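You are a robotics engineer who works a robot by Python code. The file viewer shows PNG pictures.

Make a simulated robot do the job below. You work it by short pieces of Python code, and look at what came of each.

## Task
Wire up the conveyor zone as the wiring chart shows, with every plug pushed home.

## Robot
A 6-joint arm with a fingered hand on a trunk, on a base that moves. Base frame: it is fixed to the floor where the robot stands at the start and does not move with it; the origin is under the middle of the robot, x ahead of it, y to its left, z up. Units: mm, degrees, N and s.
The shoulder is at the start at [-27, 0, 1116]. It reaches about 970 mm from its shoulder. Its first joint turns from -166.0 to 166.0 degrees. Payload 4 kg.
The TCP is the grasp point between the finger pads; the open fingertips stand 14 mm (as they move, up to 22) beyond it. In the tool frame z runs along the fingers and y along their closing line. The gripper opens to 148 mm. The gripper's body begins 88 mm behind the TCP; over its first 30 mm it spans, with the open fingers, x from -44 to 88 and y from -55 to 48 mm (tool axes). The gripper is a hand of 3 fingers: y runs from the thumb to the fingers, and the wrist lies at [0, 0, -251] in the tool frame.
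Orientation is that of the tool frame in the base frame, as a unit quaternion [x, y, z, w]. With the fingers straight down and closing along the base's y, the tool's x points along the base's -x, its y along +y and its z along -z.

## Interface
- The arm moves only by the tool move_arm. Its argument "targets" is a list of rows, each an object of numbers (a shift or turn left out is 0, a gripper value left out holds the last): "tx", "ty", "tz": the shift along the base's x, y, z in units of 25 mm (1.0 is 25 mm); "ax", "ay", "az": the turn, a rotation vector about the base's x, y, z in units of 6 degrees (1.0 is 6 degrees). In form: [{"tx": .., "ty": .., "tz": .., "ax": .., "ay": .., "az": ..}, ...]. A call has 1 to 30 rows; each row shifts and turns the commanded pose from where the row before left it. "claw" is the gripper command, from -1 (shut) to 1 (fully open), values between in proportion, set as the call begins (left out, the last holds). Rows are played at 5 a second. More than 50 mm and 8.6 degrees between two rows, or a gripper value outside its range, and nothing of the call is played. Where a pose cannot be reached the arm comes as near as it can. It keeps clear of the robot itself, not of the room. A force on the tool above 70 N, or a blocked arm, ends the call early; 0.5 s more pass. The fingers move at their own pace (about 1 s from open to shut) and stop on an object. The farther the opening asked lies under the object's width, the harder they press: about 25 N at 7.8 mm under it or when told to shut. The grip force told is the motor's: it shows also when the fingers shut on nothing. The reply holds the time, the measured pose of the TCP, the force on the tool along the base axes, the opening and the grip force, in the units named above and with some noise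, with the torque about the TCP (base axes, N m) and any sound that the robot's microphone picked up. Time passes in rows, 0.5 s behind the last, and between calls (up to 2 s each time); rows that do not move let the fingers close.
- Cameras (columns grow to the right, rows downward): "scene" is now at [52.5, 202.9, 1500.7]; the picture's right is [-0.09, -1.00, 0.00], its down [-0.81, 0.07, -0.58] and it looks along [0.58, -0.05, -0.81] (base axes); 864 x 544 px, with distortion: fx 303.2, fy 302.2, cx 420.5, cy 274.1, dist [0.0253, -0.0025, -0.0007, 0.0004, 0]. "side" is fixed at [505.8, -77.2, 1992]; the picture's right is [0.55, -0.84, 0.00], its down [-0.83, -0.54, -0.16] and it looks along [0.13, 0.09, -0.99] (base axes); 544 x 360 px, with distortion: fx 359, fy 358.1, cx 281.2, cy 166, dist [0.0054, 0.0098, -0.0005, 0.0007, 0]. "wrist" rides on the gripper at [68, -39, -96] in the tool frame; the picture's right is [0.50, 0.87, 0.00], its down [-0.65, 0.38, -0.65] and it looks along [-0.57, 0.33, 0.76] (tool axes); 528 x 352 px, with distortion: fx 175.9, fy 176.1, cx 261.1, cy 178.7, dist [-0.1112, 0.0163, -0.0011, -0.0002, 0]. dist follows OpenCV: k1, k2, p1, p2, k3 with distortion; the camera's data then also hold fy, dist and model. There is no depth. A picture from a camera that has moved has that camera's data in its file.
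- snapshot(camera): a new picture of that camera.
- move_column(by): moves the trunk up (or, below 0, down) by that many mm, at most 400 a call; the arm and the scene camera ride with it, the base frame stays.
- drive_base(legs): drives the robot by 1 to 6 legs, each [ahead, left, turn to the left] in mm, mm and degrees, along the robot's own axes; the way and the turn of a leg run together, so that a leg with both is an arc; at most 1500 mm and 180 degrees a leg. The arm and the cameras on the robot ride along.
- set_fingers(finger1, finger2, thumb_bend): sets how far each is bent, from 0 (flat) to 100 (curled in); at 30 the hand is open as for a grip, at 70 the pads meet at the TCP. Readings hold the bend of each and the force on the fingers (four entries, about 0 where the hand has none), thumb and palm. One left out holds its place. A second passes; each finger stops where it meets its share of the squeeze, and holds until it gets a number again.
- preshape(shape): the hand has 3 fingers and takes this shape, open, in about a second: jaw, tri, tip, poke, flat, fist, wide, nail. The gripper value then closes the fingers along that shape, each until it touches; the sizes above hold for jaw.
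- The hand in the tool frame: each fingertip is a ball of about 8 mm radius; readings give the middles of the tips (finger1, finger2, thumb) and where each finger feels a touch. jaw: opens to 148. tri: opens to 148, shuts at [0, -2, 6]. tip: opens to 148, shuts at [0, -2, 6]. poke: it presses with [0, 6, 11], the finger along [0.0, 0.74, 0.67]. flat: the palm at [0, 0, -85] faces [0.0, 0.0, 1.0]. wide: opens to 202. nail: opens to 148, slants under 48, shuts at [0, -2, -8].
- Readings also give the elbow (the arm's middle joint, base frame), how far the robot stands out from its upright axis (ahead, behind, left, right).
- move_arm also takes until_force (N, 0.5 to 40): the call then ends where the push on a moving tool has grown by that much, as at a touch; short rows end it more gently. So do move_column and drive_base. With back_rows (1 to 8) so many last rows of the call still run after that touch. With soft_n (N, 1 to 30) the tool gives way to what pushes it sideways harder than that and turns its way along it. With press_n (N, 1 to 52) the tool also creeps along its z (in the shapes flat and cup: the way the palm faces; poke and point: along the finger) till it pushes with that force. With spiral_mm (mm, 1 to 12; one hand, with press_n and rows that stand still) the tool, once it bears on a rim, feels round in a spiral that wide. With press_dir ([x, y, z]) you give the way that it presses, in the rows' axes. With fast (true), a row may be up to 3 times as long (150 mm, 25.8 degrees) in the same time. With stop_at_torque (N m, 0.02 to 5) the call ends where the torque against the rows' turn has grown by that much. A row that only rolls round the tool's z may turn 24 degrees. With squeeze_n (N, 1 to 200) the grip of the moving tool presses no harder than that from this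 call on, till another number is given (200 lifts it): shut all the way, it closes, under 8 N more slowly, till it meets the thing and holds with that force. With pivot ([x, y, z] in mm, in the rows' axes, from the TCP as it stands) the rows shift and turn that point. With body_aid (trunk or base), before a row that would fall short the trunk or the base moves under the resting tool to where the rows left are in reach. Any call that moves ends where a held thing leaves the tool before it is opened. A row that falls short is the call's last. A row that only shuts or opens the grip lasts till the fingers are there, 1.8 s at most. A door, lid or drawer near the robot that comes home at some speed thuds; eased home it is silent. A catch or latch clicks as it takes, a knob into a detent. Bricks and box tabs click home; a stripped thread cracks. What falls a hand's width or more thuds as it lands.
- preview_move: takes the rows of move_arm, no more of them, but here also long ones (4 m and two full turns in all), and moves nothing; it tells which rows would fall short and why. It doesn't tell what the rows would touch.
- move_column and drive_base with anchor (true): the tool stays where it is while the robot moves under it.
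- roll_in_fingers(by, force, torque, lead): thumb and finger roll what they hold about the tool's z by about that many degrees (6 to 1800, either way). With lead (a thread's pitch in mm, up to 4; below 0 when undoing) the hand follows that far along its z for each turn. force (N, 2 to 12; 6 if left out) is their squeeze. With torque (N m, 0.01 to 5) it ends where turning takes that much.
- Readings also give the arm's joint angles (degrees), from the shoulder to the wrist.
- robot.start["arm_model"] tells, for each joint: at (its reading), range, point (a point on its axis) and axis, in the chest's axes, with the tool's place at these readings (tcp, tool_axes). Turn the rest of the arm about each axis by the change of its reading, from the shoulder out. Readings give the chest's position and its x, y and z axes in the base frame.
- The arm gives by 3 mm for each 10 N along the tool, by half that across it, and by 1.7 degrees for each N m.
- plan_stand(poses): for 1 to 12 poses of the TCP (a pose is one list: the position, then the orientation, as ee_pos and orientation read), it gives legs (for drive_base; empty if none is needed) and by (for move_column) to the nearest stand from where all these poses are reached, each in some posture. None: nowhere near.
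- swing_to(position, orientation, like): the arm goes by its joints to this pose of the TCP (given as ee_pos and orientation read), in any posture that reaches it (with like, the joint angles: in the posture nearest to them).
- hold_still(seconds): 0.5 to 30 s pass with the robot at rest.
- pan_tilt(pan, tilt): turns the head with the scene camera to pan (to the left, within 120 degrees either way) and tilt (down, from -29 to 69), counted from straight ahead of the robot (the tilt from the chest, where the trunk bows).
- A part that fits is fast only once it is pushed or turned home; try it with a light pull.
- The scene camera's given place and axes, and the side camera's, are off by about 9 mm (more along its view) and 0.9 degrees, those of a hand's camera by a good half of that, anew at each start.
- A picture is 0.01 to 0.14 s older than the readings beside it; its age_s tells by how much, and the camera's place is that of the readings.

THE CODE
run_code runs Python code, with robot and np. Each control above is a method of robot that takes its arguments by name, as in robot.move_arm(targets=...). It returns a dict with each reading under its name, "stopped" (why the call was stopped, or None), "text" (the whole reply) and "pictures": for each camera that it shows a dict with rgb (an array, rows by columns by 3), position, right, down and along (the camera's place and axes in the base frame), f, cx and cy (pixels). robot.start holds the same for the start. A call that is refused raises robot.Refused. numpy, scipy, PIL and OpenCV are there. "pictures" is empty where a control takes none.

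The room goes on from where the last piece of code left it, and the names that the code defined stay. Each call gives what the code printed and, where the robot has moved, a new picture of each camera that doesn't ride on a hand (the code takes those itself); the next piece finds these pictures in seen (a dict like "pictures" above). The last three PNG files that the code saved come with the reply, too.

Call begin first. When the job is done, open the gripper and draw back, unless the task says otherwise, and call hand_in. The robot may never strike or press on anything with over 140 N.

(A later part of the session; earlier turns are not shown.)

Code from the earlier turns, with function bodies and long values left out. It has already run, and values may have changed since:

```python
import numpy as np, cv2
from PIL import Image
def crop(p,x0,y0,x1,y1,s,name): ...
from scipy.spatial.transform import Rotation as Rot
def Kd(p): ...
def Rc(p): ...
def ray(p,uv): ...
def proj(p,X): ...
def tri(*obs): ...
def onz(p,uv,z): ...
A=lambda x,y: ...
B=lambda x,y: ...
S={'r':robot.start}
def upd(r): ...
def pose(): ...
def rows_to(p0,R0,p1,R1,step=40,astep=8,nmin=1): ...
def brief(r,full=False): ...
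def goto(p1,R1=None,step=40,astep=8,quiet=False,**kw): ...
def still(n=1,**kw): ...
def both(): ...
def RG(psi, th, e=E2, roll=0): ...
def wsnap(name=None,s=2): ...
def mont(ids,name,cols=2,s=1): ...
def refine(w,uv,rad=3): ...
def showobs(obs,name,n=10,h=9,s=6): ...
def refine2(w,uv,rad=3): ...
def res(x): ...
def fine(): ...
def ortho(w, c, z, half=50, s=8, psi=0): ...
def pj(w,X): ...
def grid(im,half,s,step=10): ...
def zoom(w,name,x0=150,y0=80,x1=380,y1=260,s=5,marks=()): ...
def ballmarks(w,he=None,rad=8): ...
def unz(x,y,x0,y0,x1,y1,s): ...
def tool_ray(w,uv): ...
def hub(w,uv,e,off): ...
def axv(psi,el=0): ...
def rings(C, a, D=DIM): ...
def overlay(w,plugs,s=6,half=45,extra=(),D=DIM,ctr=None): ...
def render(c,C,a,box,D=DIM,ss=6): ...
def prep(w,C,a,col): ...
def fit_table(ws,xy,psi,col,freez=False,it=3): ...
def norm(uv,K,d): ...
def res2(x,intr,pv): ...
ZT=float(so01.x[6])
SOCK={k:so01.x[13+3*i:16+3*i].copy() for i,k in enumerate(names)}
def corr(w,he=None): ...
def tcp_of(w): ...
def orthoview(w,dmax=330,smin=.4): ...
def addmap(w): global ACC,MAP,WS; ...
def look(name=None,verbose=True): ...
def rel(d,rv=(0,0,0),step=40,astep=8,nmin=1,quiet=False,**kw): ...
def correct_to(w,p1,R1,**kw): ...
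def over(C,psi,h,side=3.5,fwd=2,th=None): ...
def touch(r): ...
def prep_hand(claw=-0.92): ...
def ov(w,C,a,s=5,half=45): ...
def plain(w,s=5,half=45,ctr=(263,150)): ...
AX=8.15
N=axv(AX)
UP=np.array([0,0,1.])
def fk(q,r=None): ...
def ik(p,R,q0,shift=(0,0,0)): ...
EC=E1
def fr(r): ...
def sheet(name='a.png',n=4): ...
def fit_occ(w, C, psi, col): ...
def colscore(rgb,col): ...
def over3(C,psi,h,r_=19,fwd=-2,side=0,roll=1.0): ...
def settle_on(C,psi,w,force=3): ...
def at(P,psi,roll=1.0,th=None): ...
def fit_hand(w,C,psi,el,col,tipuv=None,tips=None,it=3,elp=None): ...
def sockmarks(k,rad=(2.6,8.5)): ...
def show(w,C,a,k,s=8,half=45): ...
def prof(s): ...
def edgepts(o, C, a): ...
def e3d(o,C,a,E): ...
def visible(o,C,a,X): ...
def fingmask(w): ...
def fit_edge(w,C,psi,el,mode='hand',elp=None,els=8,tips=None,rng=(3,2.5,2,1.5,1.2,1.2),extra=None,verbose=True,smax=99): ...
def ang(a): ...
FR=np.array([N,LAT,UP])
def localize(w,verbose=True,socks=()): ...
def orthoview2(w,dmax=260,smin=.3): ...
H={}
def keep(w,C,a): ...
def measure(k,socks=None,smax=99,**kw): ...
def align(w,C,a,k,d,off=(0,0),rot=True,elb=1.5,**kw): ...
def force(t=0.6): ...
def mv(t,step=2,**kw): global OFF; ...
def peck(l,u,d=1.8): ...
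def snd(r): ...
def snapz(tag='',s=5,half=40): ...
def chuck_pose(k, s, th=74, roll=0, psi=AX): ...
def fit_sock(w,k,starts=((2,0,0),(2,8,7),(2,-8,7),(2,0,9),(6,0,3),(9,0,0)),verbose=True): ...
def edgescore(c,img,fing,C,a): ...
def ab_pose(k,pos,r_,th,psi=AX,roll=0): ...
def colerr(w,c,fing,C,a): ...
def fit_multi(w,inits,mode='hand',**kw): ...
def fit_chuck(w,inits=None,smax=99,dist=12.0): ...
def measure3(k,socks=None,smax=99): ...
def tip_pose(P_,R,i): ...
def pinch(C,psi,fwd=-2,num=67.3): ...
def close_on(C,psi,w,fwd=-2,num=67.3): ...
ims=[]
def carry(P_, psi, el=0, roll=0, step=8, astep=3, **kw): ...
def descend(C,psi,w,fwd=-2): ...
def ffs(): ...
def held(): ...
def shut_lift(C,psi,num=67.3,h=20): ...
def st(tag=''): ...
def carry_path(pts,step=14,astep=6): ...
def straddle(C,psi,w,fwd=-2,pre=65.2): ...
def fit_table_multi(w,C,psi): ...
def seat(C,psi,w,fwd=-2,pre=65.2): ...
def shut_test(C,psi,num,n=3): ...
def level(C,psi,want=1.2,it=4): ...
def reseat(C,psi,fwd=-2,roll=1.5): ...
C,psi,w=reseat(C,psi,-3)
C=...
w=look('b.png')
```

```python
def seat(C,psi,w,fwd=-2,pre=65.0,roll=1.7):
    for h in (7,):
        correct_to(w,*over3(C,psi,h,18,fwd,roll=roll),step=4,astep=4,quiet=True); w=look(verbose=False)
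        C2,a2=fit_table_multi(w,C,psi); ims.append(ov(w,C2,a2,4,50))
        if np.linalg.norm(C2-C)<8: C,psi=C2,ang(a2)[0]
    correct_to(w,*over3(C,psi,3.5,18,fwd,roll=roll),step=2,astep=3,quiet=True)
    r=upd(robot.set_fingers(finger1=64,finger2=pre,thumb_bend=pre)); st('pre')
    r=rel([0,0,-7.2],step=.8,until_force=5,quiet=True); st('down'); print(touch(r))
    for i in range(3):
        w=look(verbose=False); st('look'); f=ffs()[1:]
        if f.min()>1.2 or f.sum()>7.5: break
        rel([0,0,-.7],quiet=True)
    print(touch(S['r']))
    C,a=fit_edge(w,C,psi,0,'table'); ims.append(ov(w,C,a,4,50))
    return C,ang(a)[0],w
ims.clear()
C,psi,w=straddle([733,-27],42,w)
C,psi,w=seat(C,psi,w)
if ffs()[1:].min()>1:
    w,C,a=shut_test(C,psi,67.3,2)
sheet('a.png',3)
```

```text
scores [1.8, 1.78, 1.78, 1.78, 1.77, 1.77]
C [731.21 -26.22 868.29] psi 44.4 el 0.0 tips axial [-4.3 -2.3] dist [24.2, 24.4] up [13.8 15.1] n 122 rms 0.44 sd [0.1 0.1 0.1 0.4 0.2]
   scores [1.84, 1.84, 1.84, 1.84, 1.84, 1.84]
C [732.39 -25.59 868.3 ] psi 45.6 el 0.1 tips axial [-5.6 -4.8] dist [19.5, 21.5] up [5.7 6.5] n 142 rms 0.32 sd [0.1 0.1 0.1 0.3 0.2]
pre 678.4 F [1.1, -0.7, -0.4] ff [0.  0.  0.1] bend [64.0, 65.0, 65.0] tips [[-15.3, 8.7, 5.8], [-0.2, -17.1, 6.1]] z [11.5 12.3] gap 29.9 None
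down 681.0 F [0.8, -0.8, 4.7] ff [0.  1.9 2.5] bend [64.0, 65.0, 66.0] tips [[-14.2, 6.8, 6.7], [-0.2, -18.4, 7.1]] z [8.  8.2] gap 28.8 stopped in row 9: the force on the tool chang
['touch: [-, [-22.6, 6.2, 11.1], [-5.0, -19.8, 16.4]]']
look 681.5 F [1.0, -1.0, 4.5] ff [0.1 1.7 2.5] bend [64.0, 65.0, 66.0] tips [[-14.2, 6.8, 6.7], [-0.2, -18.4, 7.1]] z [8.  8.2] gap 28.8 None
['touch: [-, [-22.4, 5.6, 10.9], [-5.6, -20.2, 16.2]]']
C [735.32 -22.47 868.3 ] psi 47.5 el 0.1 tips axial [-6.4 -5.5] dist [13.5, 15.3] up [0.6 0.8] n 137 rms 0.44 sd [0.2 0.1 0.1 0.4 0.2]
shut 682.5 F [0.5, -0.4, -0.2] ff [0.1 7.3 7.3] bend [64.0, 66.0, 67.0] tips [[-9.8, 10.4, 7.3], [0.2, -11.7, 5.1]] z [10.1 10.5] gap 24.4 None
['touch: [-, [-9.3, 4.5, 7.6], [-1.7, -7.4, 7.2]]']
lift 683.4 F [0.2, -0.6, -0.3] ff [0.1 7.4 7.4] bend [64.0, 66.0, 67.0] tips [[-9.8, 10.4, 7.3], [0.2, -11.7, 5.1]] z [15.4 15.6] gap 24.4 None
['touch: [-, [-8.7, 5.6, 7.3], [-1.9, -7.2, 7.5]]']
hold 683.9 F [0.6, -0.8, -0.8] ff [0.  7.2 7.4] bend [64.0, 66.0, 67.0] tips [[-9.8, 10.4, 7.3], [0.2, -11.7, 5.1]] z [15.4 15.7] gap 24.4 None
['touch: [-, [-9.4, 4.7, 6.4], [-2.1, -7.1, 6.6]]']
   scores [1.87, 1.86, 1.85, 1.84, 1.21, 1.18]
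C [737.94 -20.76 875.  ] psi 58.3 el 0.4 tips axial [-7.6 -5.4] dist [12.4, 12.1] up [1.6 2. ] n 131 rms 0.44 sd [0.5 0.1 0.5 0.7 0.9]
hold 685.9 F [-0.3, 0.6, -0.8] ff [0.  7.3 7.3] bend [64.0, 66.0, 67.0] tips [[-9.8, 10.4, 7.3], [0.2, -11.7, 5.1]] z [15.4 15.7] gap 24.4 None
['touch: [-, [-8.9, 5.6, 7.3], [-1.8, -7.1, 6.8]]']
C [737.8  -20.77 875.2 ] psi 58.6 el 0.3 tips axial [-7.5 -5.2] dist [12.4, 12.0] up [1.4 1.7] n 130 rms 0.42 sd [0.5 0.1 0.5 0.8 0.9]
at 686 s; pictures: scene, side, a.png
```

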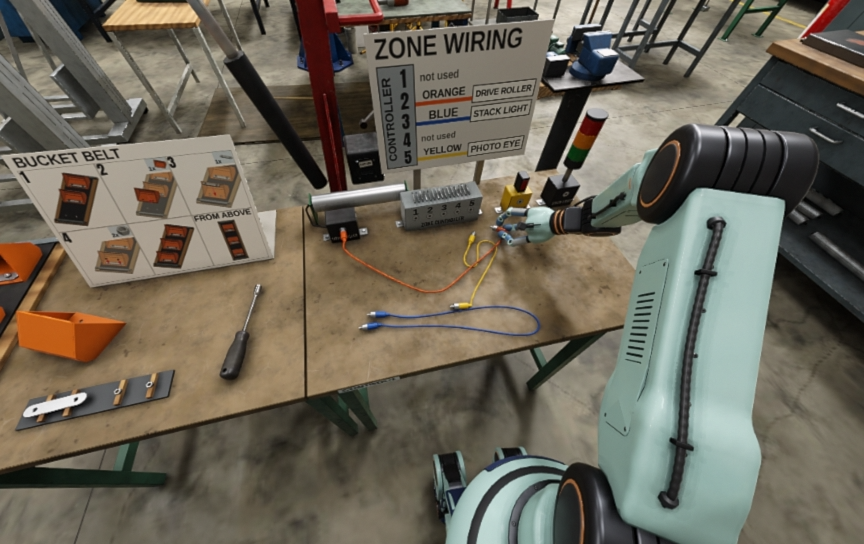

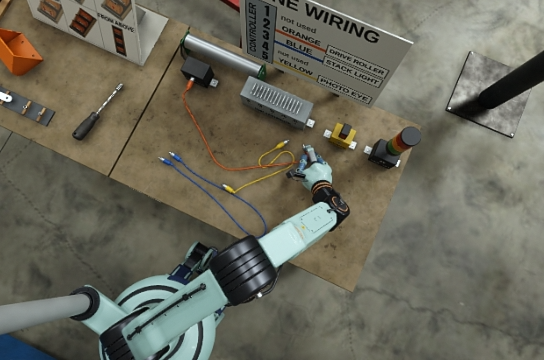

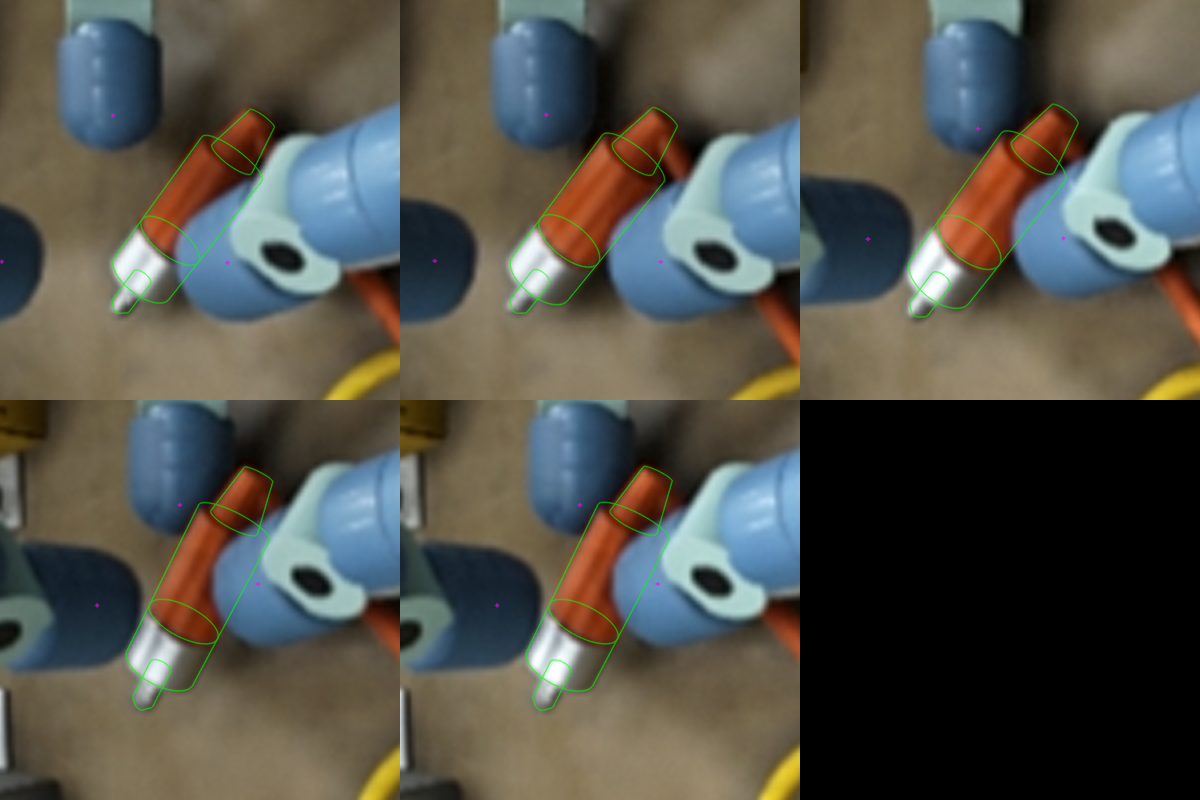

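```python
ims.clear(); k='s2'
r=carry_path([([733,-20,905],52,0),([705,70,915],25,0),([715,165,913],AX,1),(SOCK[k]-N*42,AX,1)],step=16,astep=6)
if held():
    w,C,a,e=measure(k,('s1','s2','s3')); st()
    align(w,C,a,k,2.5,step=3,elb=1)
    w,C,a,e=measure(k,('s1','s2','s3')); st()
    Image.fromarray(show(w,C,a,k)).save('b.png')
```

```text
carry 690.0 F [-0.3, 1.0, 0.0] ff [0.1 6.9 7.2] bend [64.0, 67.0, 67.0] tips [[-9.8, 10.4, 7.3], [0.2, -11.9, 6.0]] z [53.4 52.5] gap 24.5 None
loc n 106 ['s1', 's2'] e [-0.46 -0.5  -0.59  0.05  0.02 -0.12] sock res [-0.11  0.19 -0.02  0.12]
C [733.9  173.79 912.3 ] psi 8.4 el 3.3 tips axial [-7.8 -4.8] dist [12.5, 12.0] up [1.5 0.7] n 119 rms 0.37 sd [0.3 0.4 0.5 0.9 1. ]
   pin tip (in,left,up) [-8.1 -0.7  3.1]
 690.6 F [-0.6, -0.5, 0.1] ff [0. 7. 7.] bend [64.0, 67.0, 67.0] tips [[-9.8, 10.4, 7.3], [0.2, -11.9, 6.0]] z [53.7 52.8] gap 24.5 None
loc n 103 ['s1', 's2'] e [ 0.81 -0.62 -0.91  0.04 -0.05 -0.03] sock res [-0.07  0.16 -0.07  0.02]
C [738.81 175.32 909.98] psi 8.8 el 0.7 tips axial [-8.  -4.7] dist [12.3, 12.2] up [2.2 1.1] n 123 rms 0.38 sd [0.3 0.4 0.5 0.9 1.1]
   pin tip (in,left,up) [-3.   0.3 -0.7]
 693.7 F [0.3, 0.2, 0.4] ff [0.  7.  6.9] bend [64.0, 67.0, 67.0] tips [[-9.8, 10.4, 7.3], [0.2, -11.9, 6.0]] z [50.5 49.5] gap 24.5 None
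at 694 s; pictures: scene, side, b.png
```

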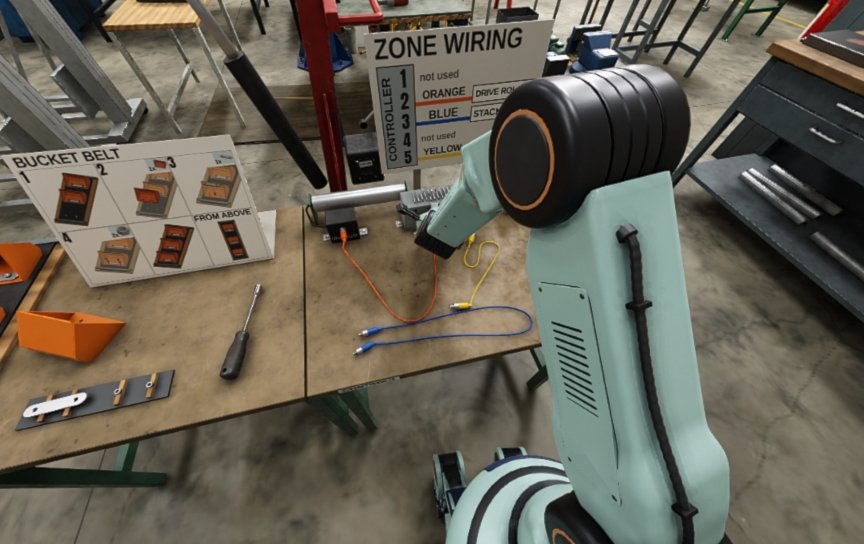

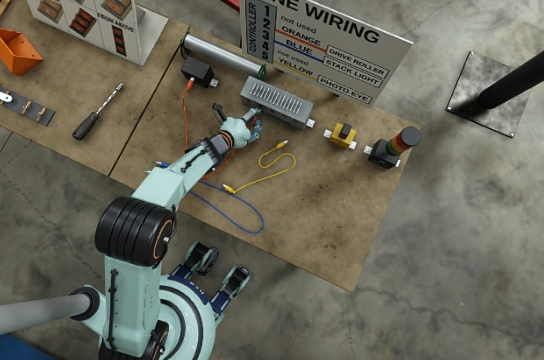

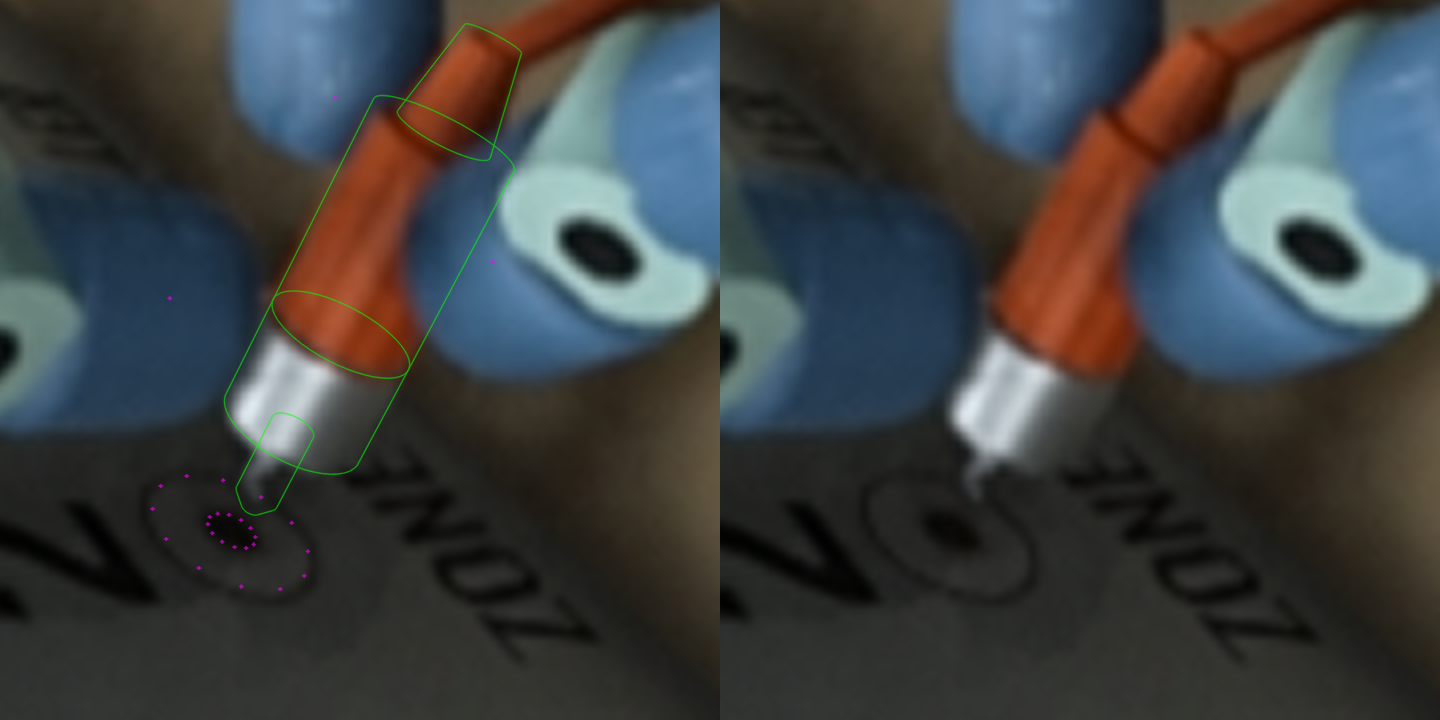

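```python
OFF=np.zeros(3)
mv([2.0,-0.3,0.6]); F=force(); print(OFF,F.round(2))
last=0
for i in range(11):
    mv(OFF+[1.0,0,0]); F=force(.5); print(OFF,F.round(2),ffs())
    if i==3:
        w,C,a,e=measure(k,('s1','s3'))
        if e[0]<0.6 and F[0]<-3: break
    if F[0]<-7 or (F[0]<-3.5 and F[0]>last-.35): break
    last=F[0]
w,C,a,e=measure(k,('s1','s3')); st(); print(touch(S['r']))
Image.fromarray(show(w,C,a,k)).save('b.png')
```

```text
[ 2.  -0.3  0.6] [ 0.2  -0.12  0.07]
[ 3.  -0.3  0.6] [-1.41 -0.08 -0.39] [0.1 7.2 7.2]
[ 4.  -0.3  0.6] [-2.38  0.15 -0.3 ] [0.  7.2 7.5]
[ 5.  -0.3  0.6] [-3.03  0.54  0.14] [0.1 7.1 7.8]
[ 6.  -0.3  0.6] [-3.71  0.64  0.22] [0.1 7.3 8. ]
loc n 101 ['s1'] e [ 0.23  0.04 -1.88  0.03 -0.07  0.01] sock res [-0.14  0.17]
C [743.51 176.66 911.71] psi 12.3 el 3.7 tips axial [-8.2 -4.3] dist [12.4, 12.1] up [1.6 0.7] n 124 rms 0.36 sd [0.3 0.3 0.5 0.9 1.1]
   pin tip (in,left,up) [1.7 2.9 2.7]
[ 7.  -0.3  0.6] [-4.53  0.68  0.3 ] [0.  7.4 8. ]
[ 8.  -0.3  0.6] [-4.52  0.69  0.16] [0.  7.4 8. ]
loc n 92 ['s1'] e [ 1.02 -0.54 -1.21 -0.06 -0.03 -0.03] sock res [-0.12  0.11]
C [744.71 176.9  911.45] psi 11.3 el 4.5 tips axial [-7.8 -4.4] dist [12.5, 12.1] up [1.6 0.7] n 121 rms 0.31 sd [0.3 0.3 0.5 0.9 1.2]
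   pin tip (in,left,up) [2.9 2.4 2.9]
 707.9 F [-4.8, 0.1, 0.6] ff [0.  7.4 8. ] bend [64.0, 67.0, 67.0] tips [[-9.8, 10.4, 7.3], [-0.2, -12.2, 5.3]] z [51.8 51. ] gap 24.6 None
['touch: [-, [-9.2, 4.1, 6.7], [-2.8, -8.1, 7.3]]']
at 708 s; pictures: scene, side, b.png
```

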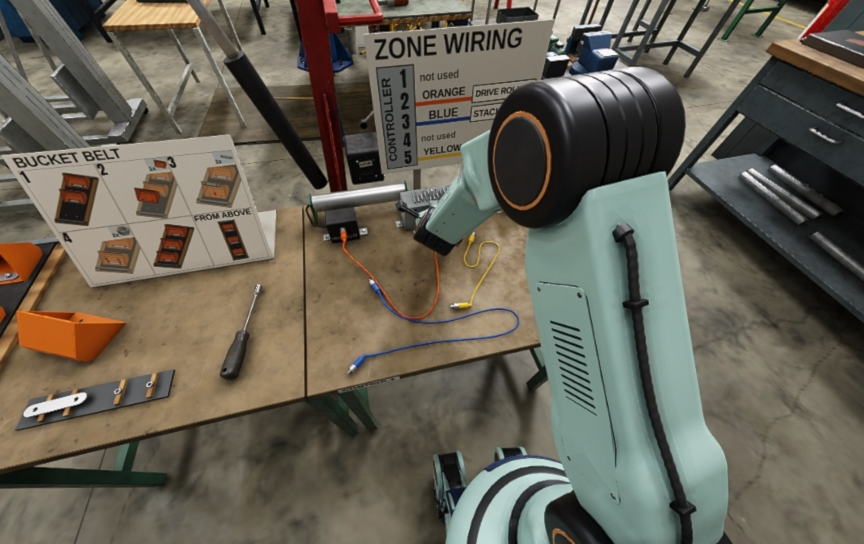

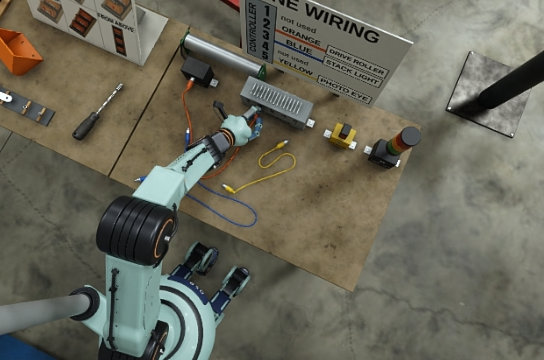

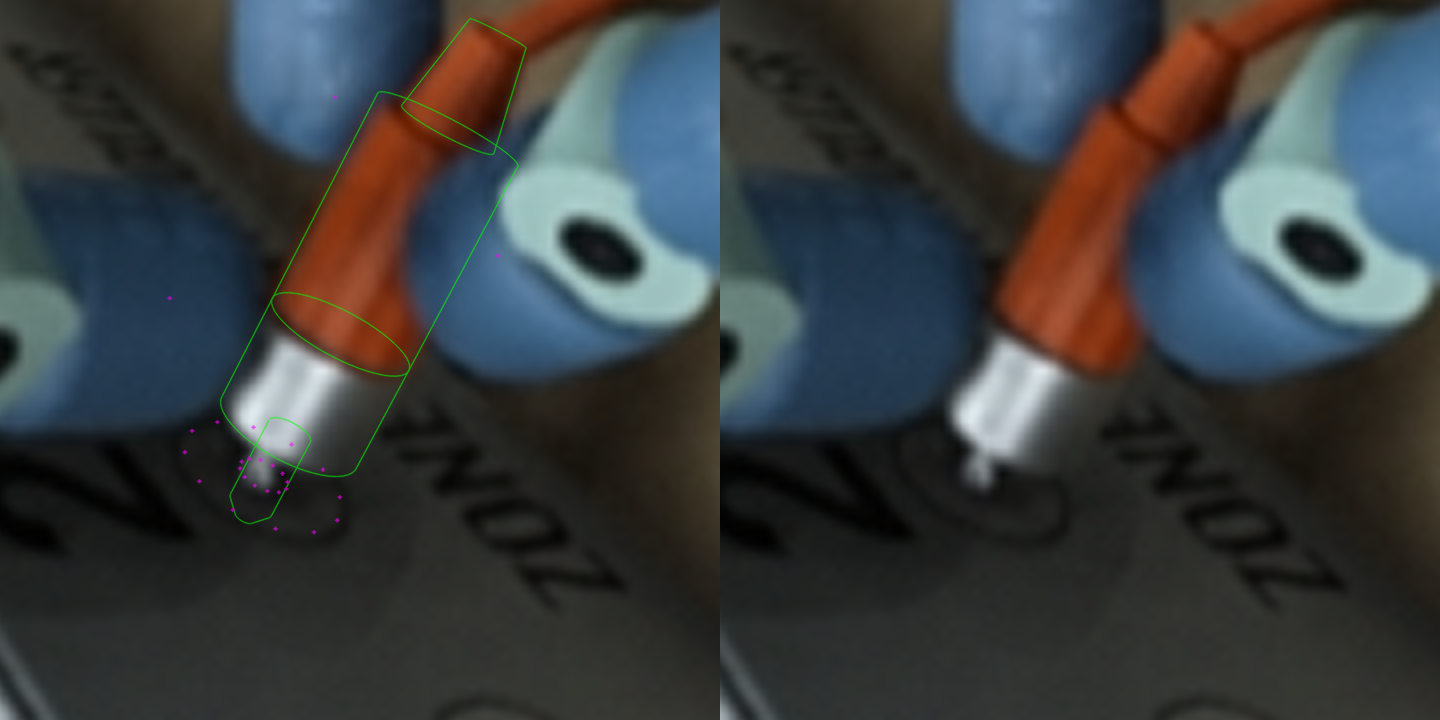

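```python
for i in range(6):
    mv(OFF+[1.0,0.1,0]); F=force(.5); print(OFF,F.round(2),ffs(),S['r'].get('heard'))
    if i%2==1:
        w=localize(wsnap(),False,('s1','s3')); C,a,d=fit_sock(w,k,starts=((3,0,2),(5,0,2),(7,0,2))); p,R=tcp_of(w); print('   in tool',R.inv().apply(C-p).round(1),H['C'].round(1))
        if np.linalg.norm(R.inv().apply(C-p)-H['C'])>2.6: break
    if F[0]<-9 or min(ffs()[1:])<5.5: break
w=localize(wsnap(),False,('s1','s3')); C,a,d=fit_sock(w,k,starts=((3,0,2),(5,0,2),(7,0,2))); st(); print(touch(S['r']))
Image.fromarray(show(w,C,a,k)).save('b.png')
```

```text
[ 9.  -0.2  0.6] [-6.47  0.82  0.39] [0.1 7.6 8.1] None
[10.  -0.1  0.6] [-7.19  0.89 -0.19] [0.  7.6 8.3] None
s2 pin depth 3.7 psi 8.2 el 1.4 score 2.06
   in tool [-1.7 -0.9 11.5] [-1.4 -1.  11.5]
[11.   0.   0.6] [-7.84  0.96  0.06] [0.  7.6 8.2] None
[12.   0.1  0.6] [-6.63  0.49  0.35] [0.  7.2 7.9] None
s2 pin depth 4.2 psi 8.1 el 3.4 score 1.98
   in tool [-3.  -1.6 10.9] [-1.4 -1.  11.5]
[13.   0.2  0.6] [-6.51  0.8   0.81] [0.  6.5 6.9] None
[14.   0.3  0.6] [-5.8   0.81  0.83] [0.  5.9 6.7] None
s2 pin depth 4.0 psi 6.7 el 5.1 score 1.81
   in tool [-5.  -2.8  9.9] [-1.4 -1.  11.5]
s2 pin depth 4.0 psi 6.6 el 5.2 score 1.82
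 716.0 F [-4.3, -0.3, 1.2] ff [0.1 6.  6.8] bend [64.0, 67.0, 67.0] tips [[-9.6, 8.3, 6.7], [-0.2, -12.2, 5.3]] z [52.9 52.3] gap 22.6 None
['touch: [-, [-10.3, 3.0, 8.1], [-3.2, -8.1, 6.8]]']
at 716 s; pictures: scene, side, b.png
```

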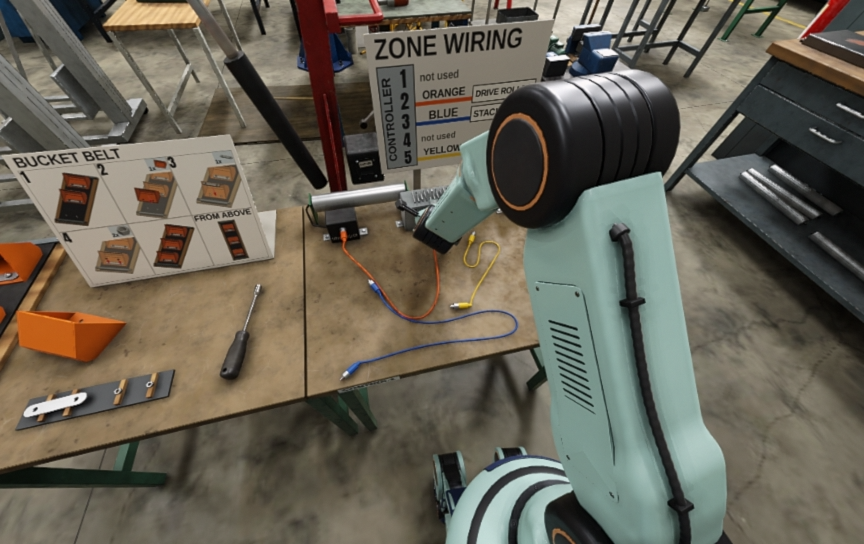

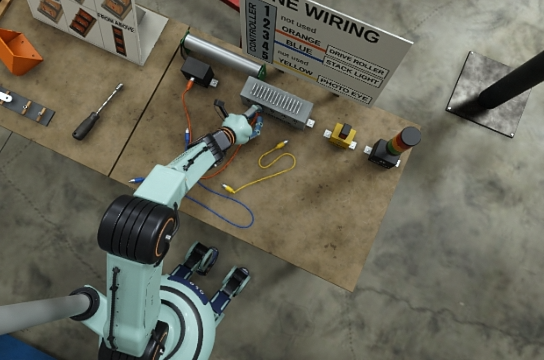

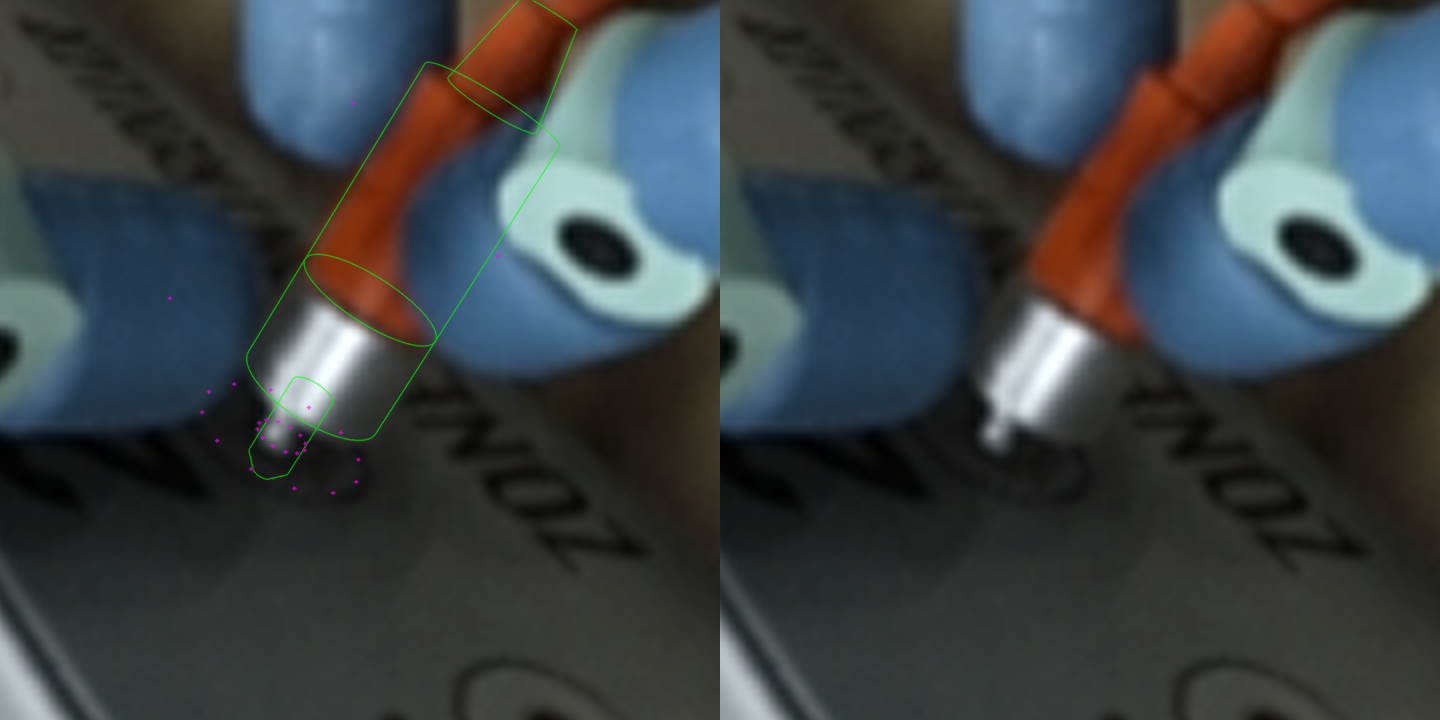

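```python
sc=dict(seen['scene']); sc['done']=True
for uv in ((342,378),(350,371),(359,362),(305,398),(340,390),(400,378),(450,366),(540,346)): print(uv,onz(sc,uv,ZT+(6 if uv[1]<380 and uv[0]<360 else 0)).round(0))
crop(seen['scene'],300,260,560,410,5,'c.png')
```

```text
(342, 378) [375. 408. 867.]
(350, 371) [388. 392. 867.]
(359, 362) [405. 374. 867.]
(305, 398) [344. 480. 861.]
(340, 390) [353. 412. 861.]
(400, 378) [366. 289. 861.]
(450, 366) [382. 182. 861.]
(540, 346) [409. -22. 861.]
at 716 s; pictures: c.png
```

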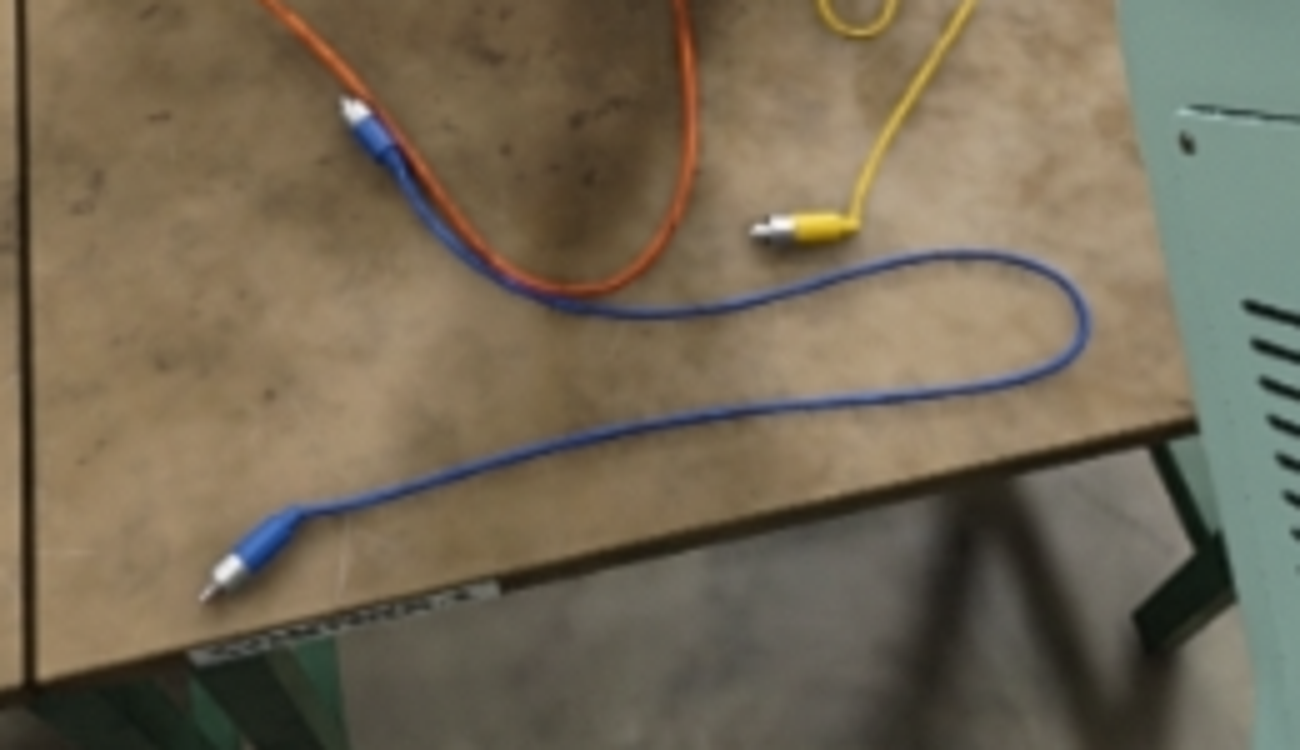

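```python
ims.clear()
def sockfit(w,k,ims_=True):
    C,a,d=fit_sock(w,k,starts=((4,0,3),(4,6,8),(4,-6,8),(4,0,11),(7,0,2),(10,0,0)))
    sc=edgescore(corr(w),np.sqrt(w['rgb'].astype(np.float32)+2),fingmask(w),C,a)
    if ims_: ims.append(show(w,C,a,k,5))
    return C,a,d,sc
mv(OFF+[-1.5,0,0]); print(FR@S['r']['contact_force'])
r=upd(robot.set_fingers(finger2=60,thumb_bend=60)); st('open')
w=localize(wsnap(),True,('s1','s3')); C,a,d,scr=sockfit(w,k); print(FR@(C-SOCK[k]))
if d>2 and scr>1.1:
    s_=32-d+2
    P_,R_=chuck_pose(k,s_+1,61); correct_to(w,P_,R_,step=4,astep=5,quiet=True); st('61')
    p1,R1=chuck_pose(k,s_,72); rel(p1-UP*6-P_,np.degrees((R1*R_.inv()).as_rotvec()),step=3,astep=4,quiet=True,claw=-0.55); st('72')
    w=localize(wsnap(),True,('s1','s3')); C,a,d,scr=sockfit(w,k); print(FR@(C-SOCK[k]))
    p,R=tcp_of(w); print(((p+R.apply(w['tips'])-C)@FR.T).round(1)); print(S['r']['joint angles'])
sheet('a.png',1)
```

```text
[-4.54  0.75  0.4 ]
open 717.6 F [0.3, -0.3, -0.9] ff [0.1 0.  0. ] bend [64.0, 60.0, 60.0] tips [[-22.5, 14.1, 6.1], [0.3, -26.5, 5.9]] z [45.4 45.2] gap 46.6 None
loc n 76 ['s1'] e [-0.73 -0.67 -0.55  0.01 -0.06 -0.05] sock res [-0.09  0.22]
s2 pin depth 4.5 psi 7.5 el 5.3 score 1.93
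[-27.39   0.57  -2.43]
61 719.5 F [-1.0, -0.1, 0.1] ff [0.  0.  0.1] bend [64.0, 60.0, 60.0] tips [[-22.7, 13.9, 6.1], [0.3, -26.5, 5.9]] z [40.7 40.6] gap 46.5 None
72 720.4 F [0.7, 0.1, 0.5] ff [0.  0.  0.1] bend [61.0, 61.0, 60.0] tips [[-22.0, 12.7, 5.9], [0.4, -24.4, 5.2]] z [33.1 34. ] gap 43.3 None
loc n 41 ['s1', 's3'] e [-0.19 -0.58 -0.32 -0.02  0.   -0.03] sock res [-0.08  0.07  0.03  0.01]
s2 pin depth 4.7 psi 9.8 el 6.8 score 2.16
[-27.02  -0.24  -3.34]
[[  5.5   0.1  21.8]
 [ -5.8 -21.9 -13.5]
 [ -6.   21.5 -12.6]]
[-10.9, 43.7, 0.0, 118.1, 3.7, -61.5, 57.4]
at 721 s; pictures: scene, side, a.png
```

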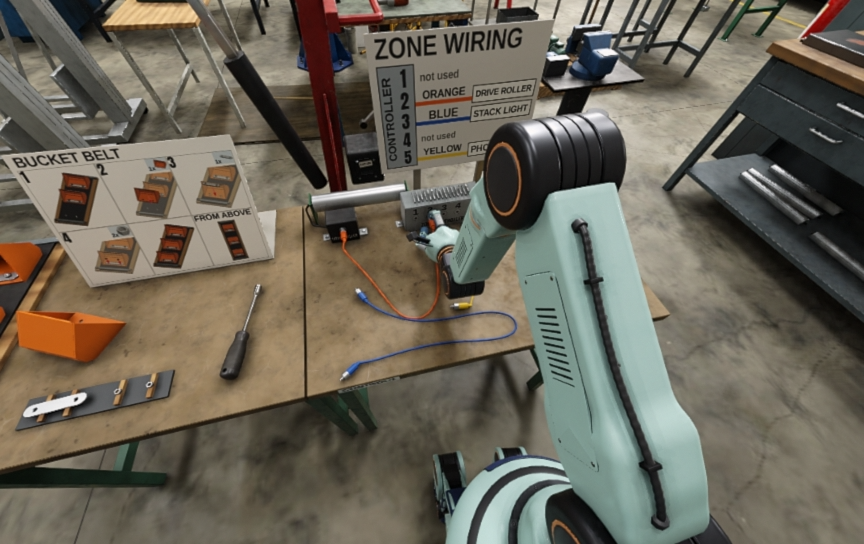

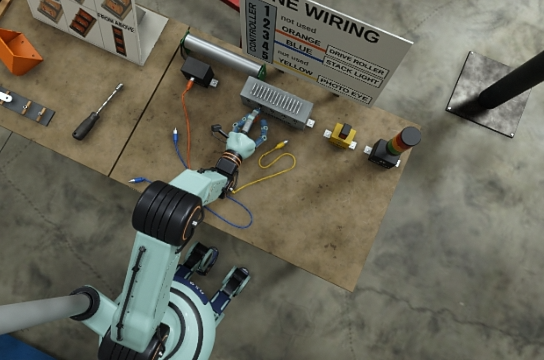

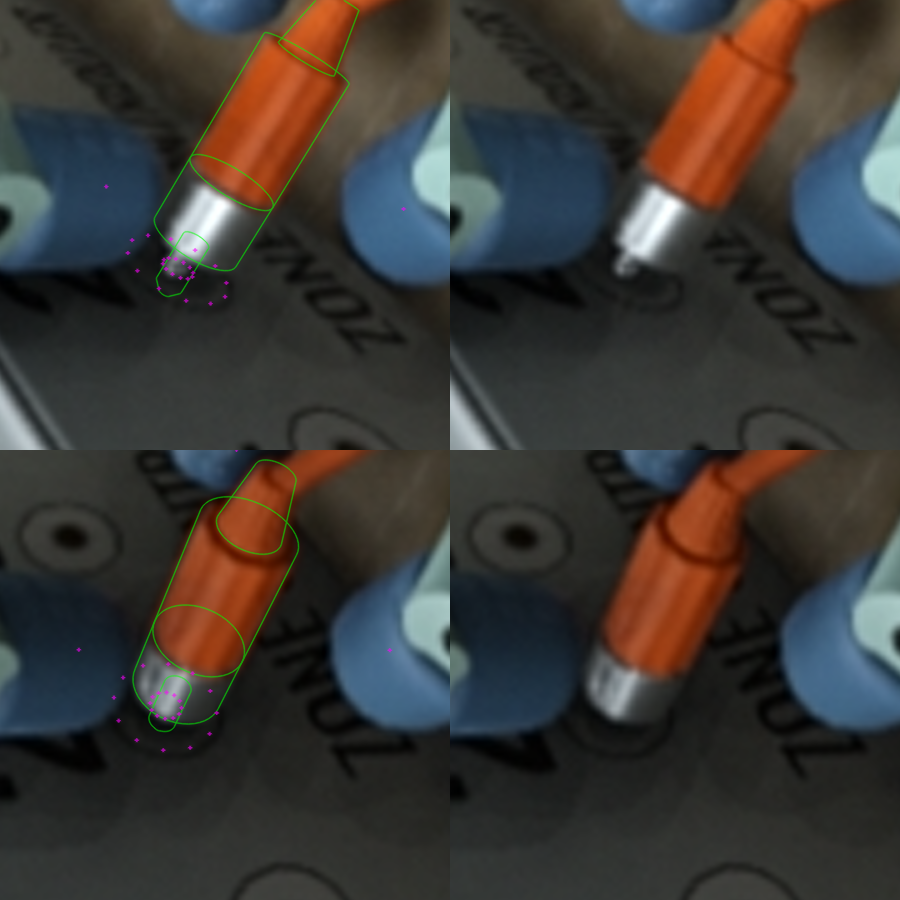

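```python
ims.clear()
def chuck_push(k,d0,socks,up=3.7):
    global OFF
    OFF=np.zeros(3)
    mv([1.0,0,up],claw=-0.68); 
    r=still(4,claw=-1,squeeze_n=12); st('chuck'); F=force(.5); print(F.round(1))
    if ffs().min()<5: return False
    mv(OFF+[0,0,1.5]); snap=False
    for i in range(14):
        lat=np.clip(F[1:]*0.3,-.6,.6)
        r=mv(OFF+[2.0 if F[0]>-9 else 1.3,*lat]); h=r.get('heard'); F=force(.5); h=h or S['r'].get('heard'); print(OFF.round(1),F.round(1),ffs(),h)
        snap=snap or bool(h)
        if F[0]<-19 or (snap and F[0]<-17) or ffs().min()<4: break
    return snap
ok=chuck_push(k,d,('s1','s3'))
w=localize(wsnap(),True,('s1','s3')); C,a,d,scr=sockfit(w,k)
sheet('a.png',1)
```

```text
chuck 723.3 F [1.8, -0.1, 1.2] ff [8.6 8.4 8.8] bend [70.0, 69.0, 65.0] tips [[-10.5, 5.8, 4.2], [0.0, -14.6, 4.3]] z [42.4 41.2] gap 22.9 None
[0.6 0.3 1.2]
[3.  0.1 5.6] [-3.8  0.1 -0.4] [ 8.4  9.4 10.3] None
[5.  0.1 5.4] [-6.4 -0.3 -0. ] [ 8.7  9.7 10.6] None
[7.  0.  5.4] [-9.7  0.   0.8] [ 9.6 10.1 11.7] None
[8.3 0.1 5.7] [-11.4   0.1  -0. ] [ 9.1 10.5 12.4] None
[9.6 0.1 5.7] [-12.4   0.   -0.1] [ 9.  10.5 12.6] None
[10.9  0.1  5.6] [-9.9 -0.5  0.4] [ 9.  10.3 12.2] snap
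[12.2 -0.1  5.7] [-10.3  -0.1   0.7] [ 9.  10.2 12.2] None
[13.5 -0.1  6. ] [-13.7  -1.1   1.2] [ 9.9 11.  12. ] None
[14.8 -0.4  6.3] [-15.4  -1.2   1. ] [10.8 12.1 13.3] None
[16.1 -0.8  6.6] [-17.6  -1.4   0.2] [10.9 12.4 13.6] None
loc n 40 ['s1', 's3'] e [ 0.99 -0.33  0.08  0.05 -0.03 -0.05] sock res [-0.07  0.03 -0.01  0.02]
s2 pin depth 10.0 psi 10.2 el 0.5 score 2.02
at 736 s; pictures: scene, side, a.png
```

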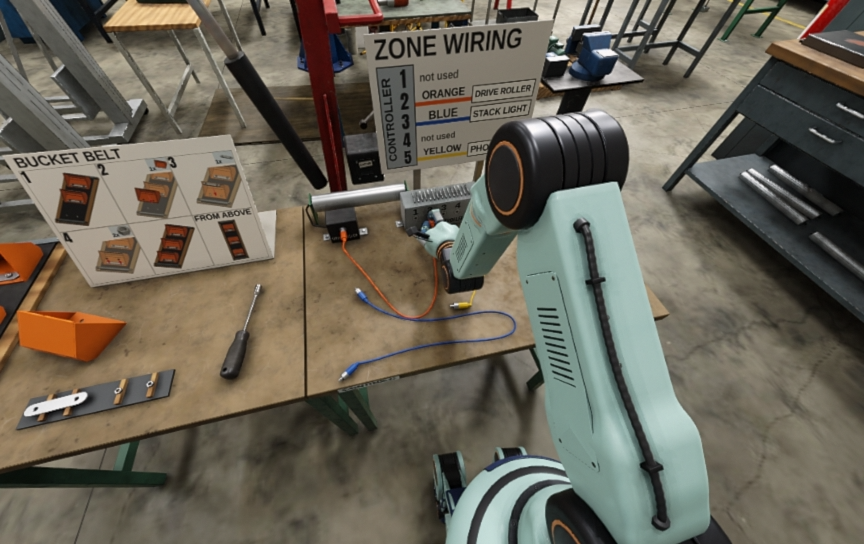

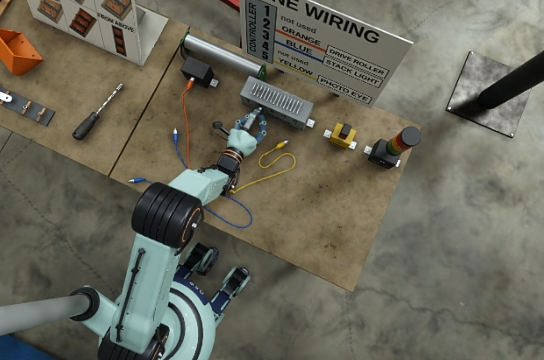

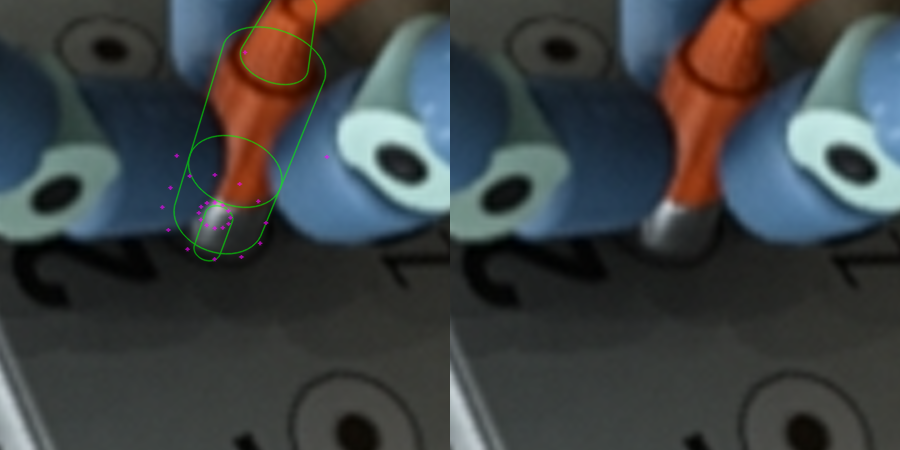

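```python
ims.clear()
def finish(k,socks,lift=True):
    F=force(.5)
    for i in range(12):
        lat=np.clip(F[1:]*0.3,-.6,.6)
        mv(OFF+[-(3.0 if F[0]<-7 else 1.2),*lat],step=3); F=force(.5); print(OFF.round(1),F.round(1),S['r'].get('heard'))
        if F[0]>1.8: break
    mv(OFF+[1.5,0,0]); print(force(.5).round(1))
    r=still(3,claw=-0.55); st('open')
    w=localize(wsnap(),True,socks); C,a,d,scr=sockfit(w,k)
    return w,d
w,d=finish(k,('s1','s3'))
rel(-N*6,quiet=True)
r=still(2,claw=-0.4)
r=rel(-N*8+UP*45,step=8,quiet=True); st('up')
w=localize(wsnap('b.png'),True,('s1','s3')); C,a,d,scr=sockfit(w,k)
sheet('a.png',1)
```

```text
[13.1 -1.1  6.7] [-12.1  -0.2  -0.1] None
[10.1 -1.2  6.7] [-5.5 -0.6 -0.2] None
[ 8.9 -1.4  6.6] [-4.  -0.6 -0.9] None
[ 7.7 -1.6  6.4] [-2.8  0.3 -0.5] None
[ 6.5 -1.5  6.2] [-1.   0.2 -0.6] None
[ 5.3 -1.4  6. ] [ 1.7  0.3 -0.2] None
[ 4.1 -1.3  6. ] [4.6 0.3 0.2] None
[3.3 0.  0.1]
open 744.8 F [0.0, 0.0, 0.7] ff [0.1 0.  0. ] bend [61.0, 61.0, 61.0] tips [[-21.5, 12.3, 6.0], [-0.4, -23.9, 5.3]] z [38.2 38.6] gap 41.9 None
loc n 40 ['s1', 's3'] e [ 0.14  0.16 -0.41 -0.   -0.03 -0.01] sock res [-0.37 -0.02  0.05  0.08]
s2 pin depth 9.4 psi 9.6 el 0.9 score 2.15
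up 748.2 F [-0.3, -0.4, 0.3] ff [0.  0.1 0.1] bend [58.0, 58.0, 58.0] tips [[-25.9, 14.8, 5.5], [0.1, -29.8, 5.6]] z [81.5 81.7] gap 51.6 None
loc n 88 ['s1', 's3'] e [ 0.18 -0.29 -0.78 -0.05 -0.02  0.01] sock res [-0.11  0.06 -0.03  0.02]
s2 pin depth 9.7 psi 8.7 el 0.8 score 2.33
at 749 s; pictures: scene, side, b.png, a.png
```

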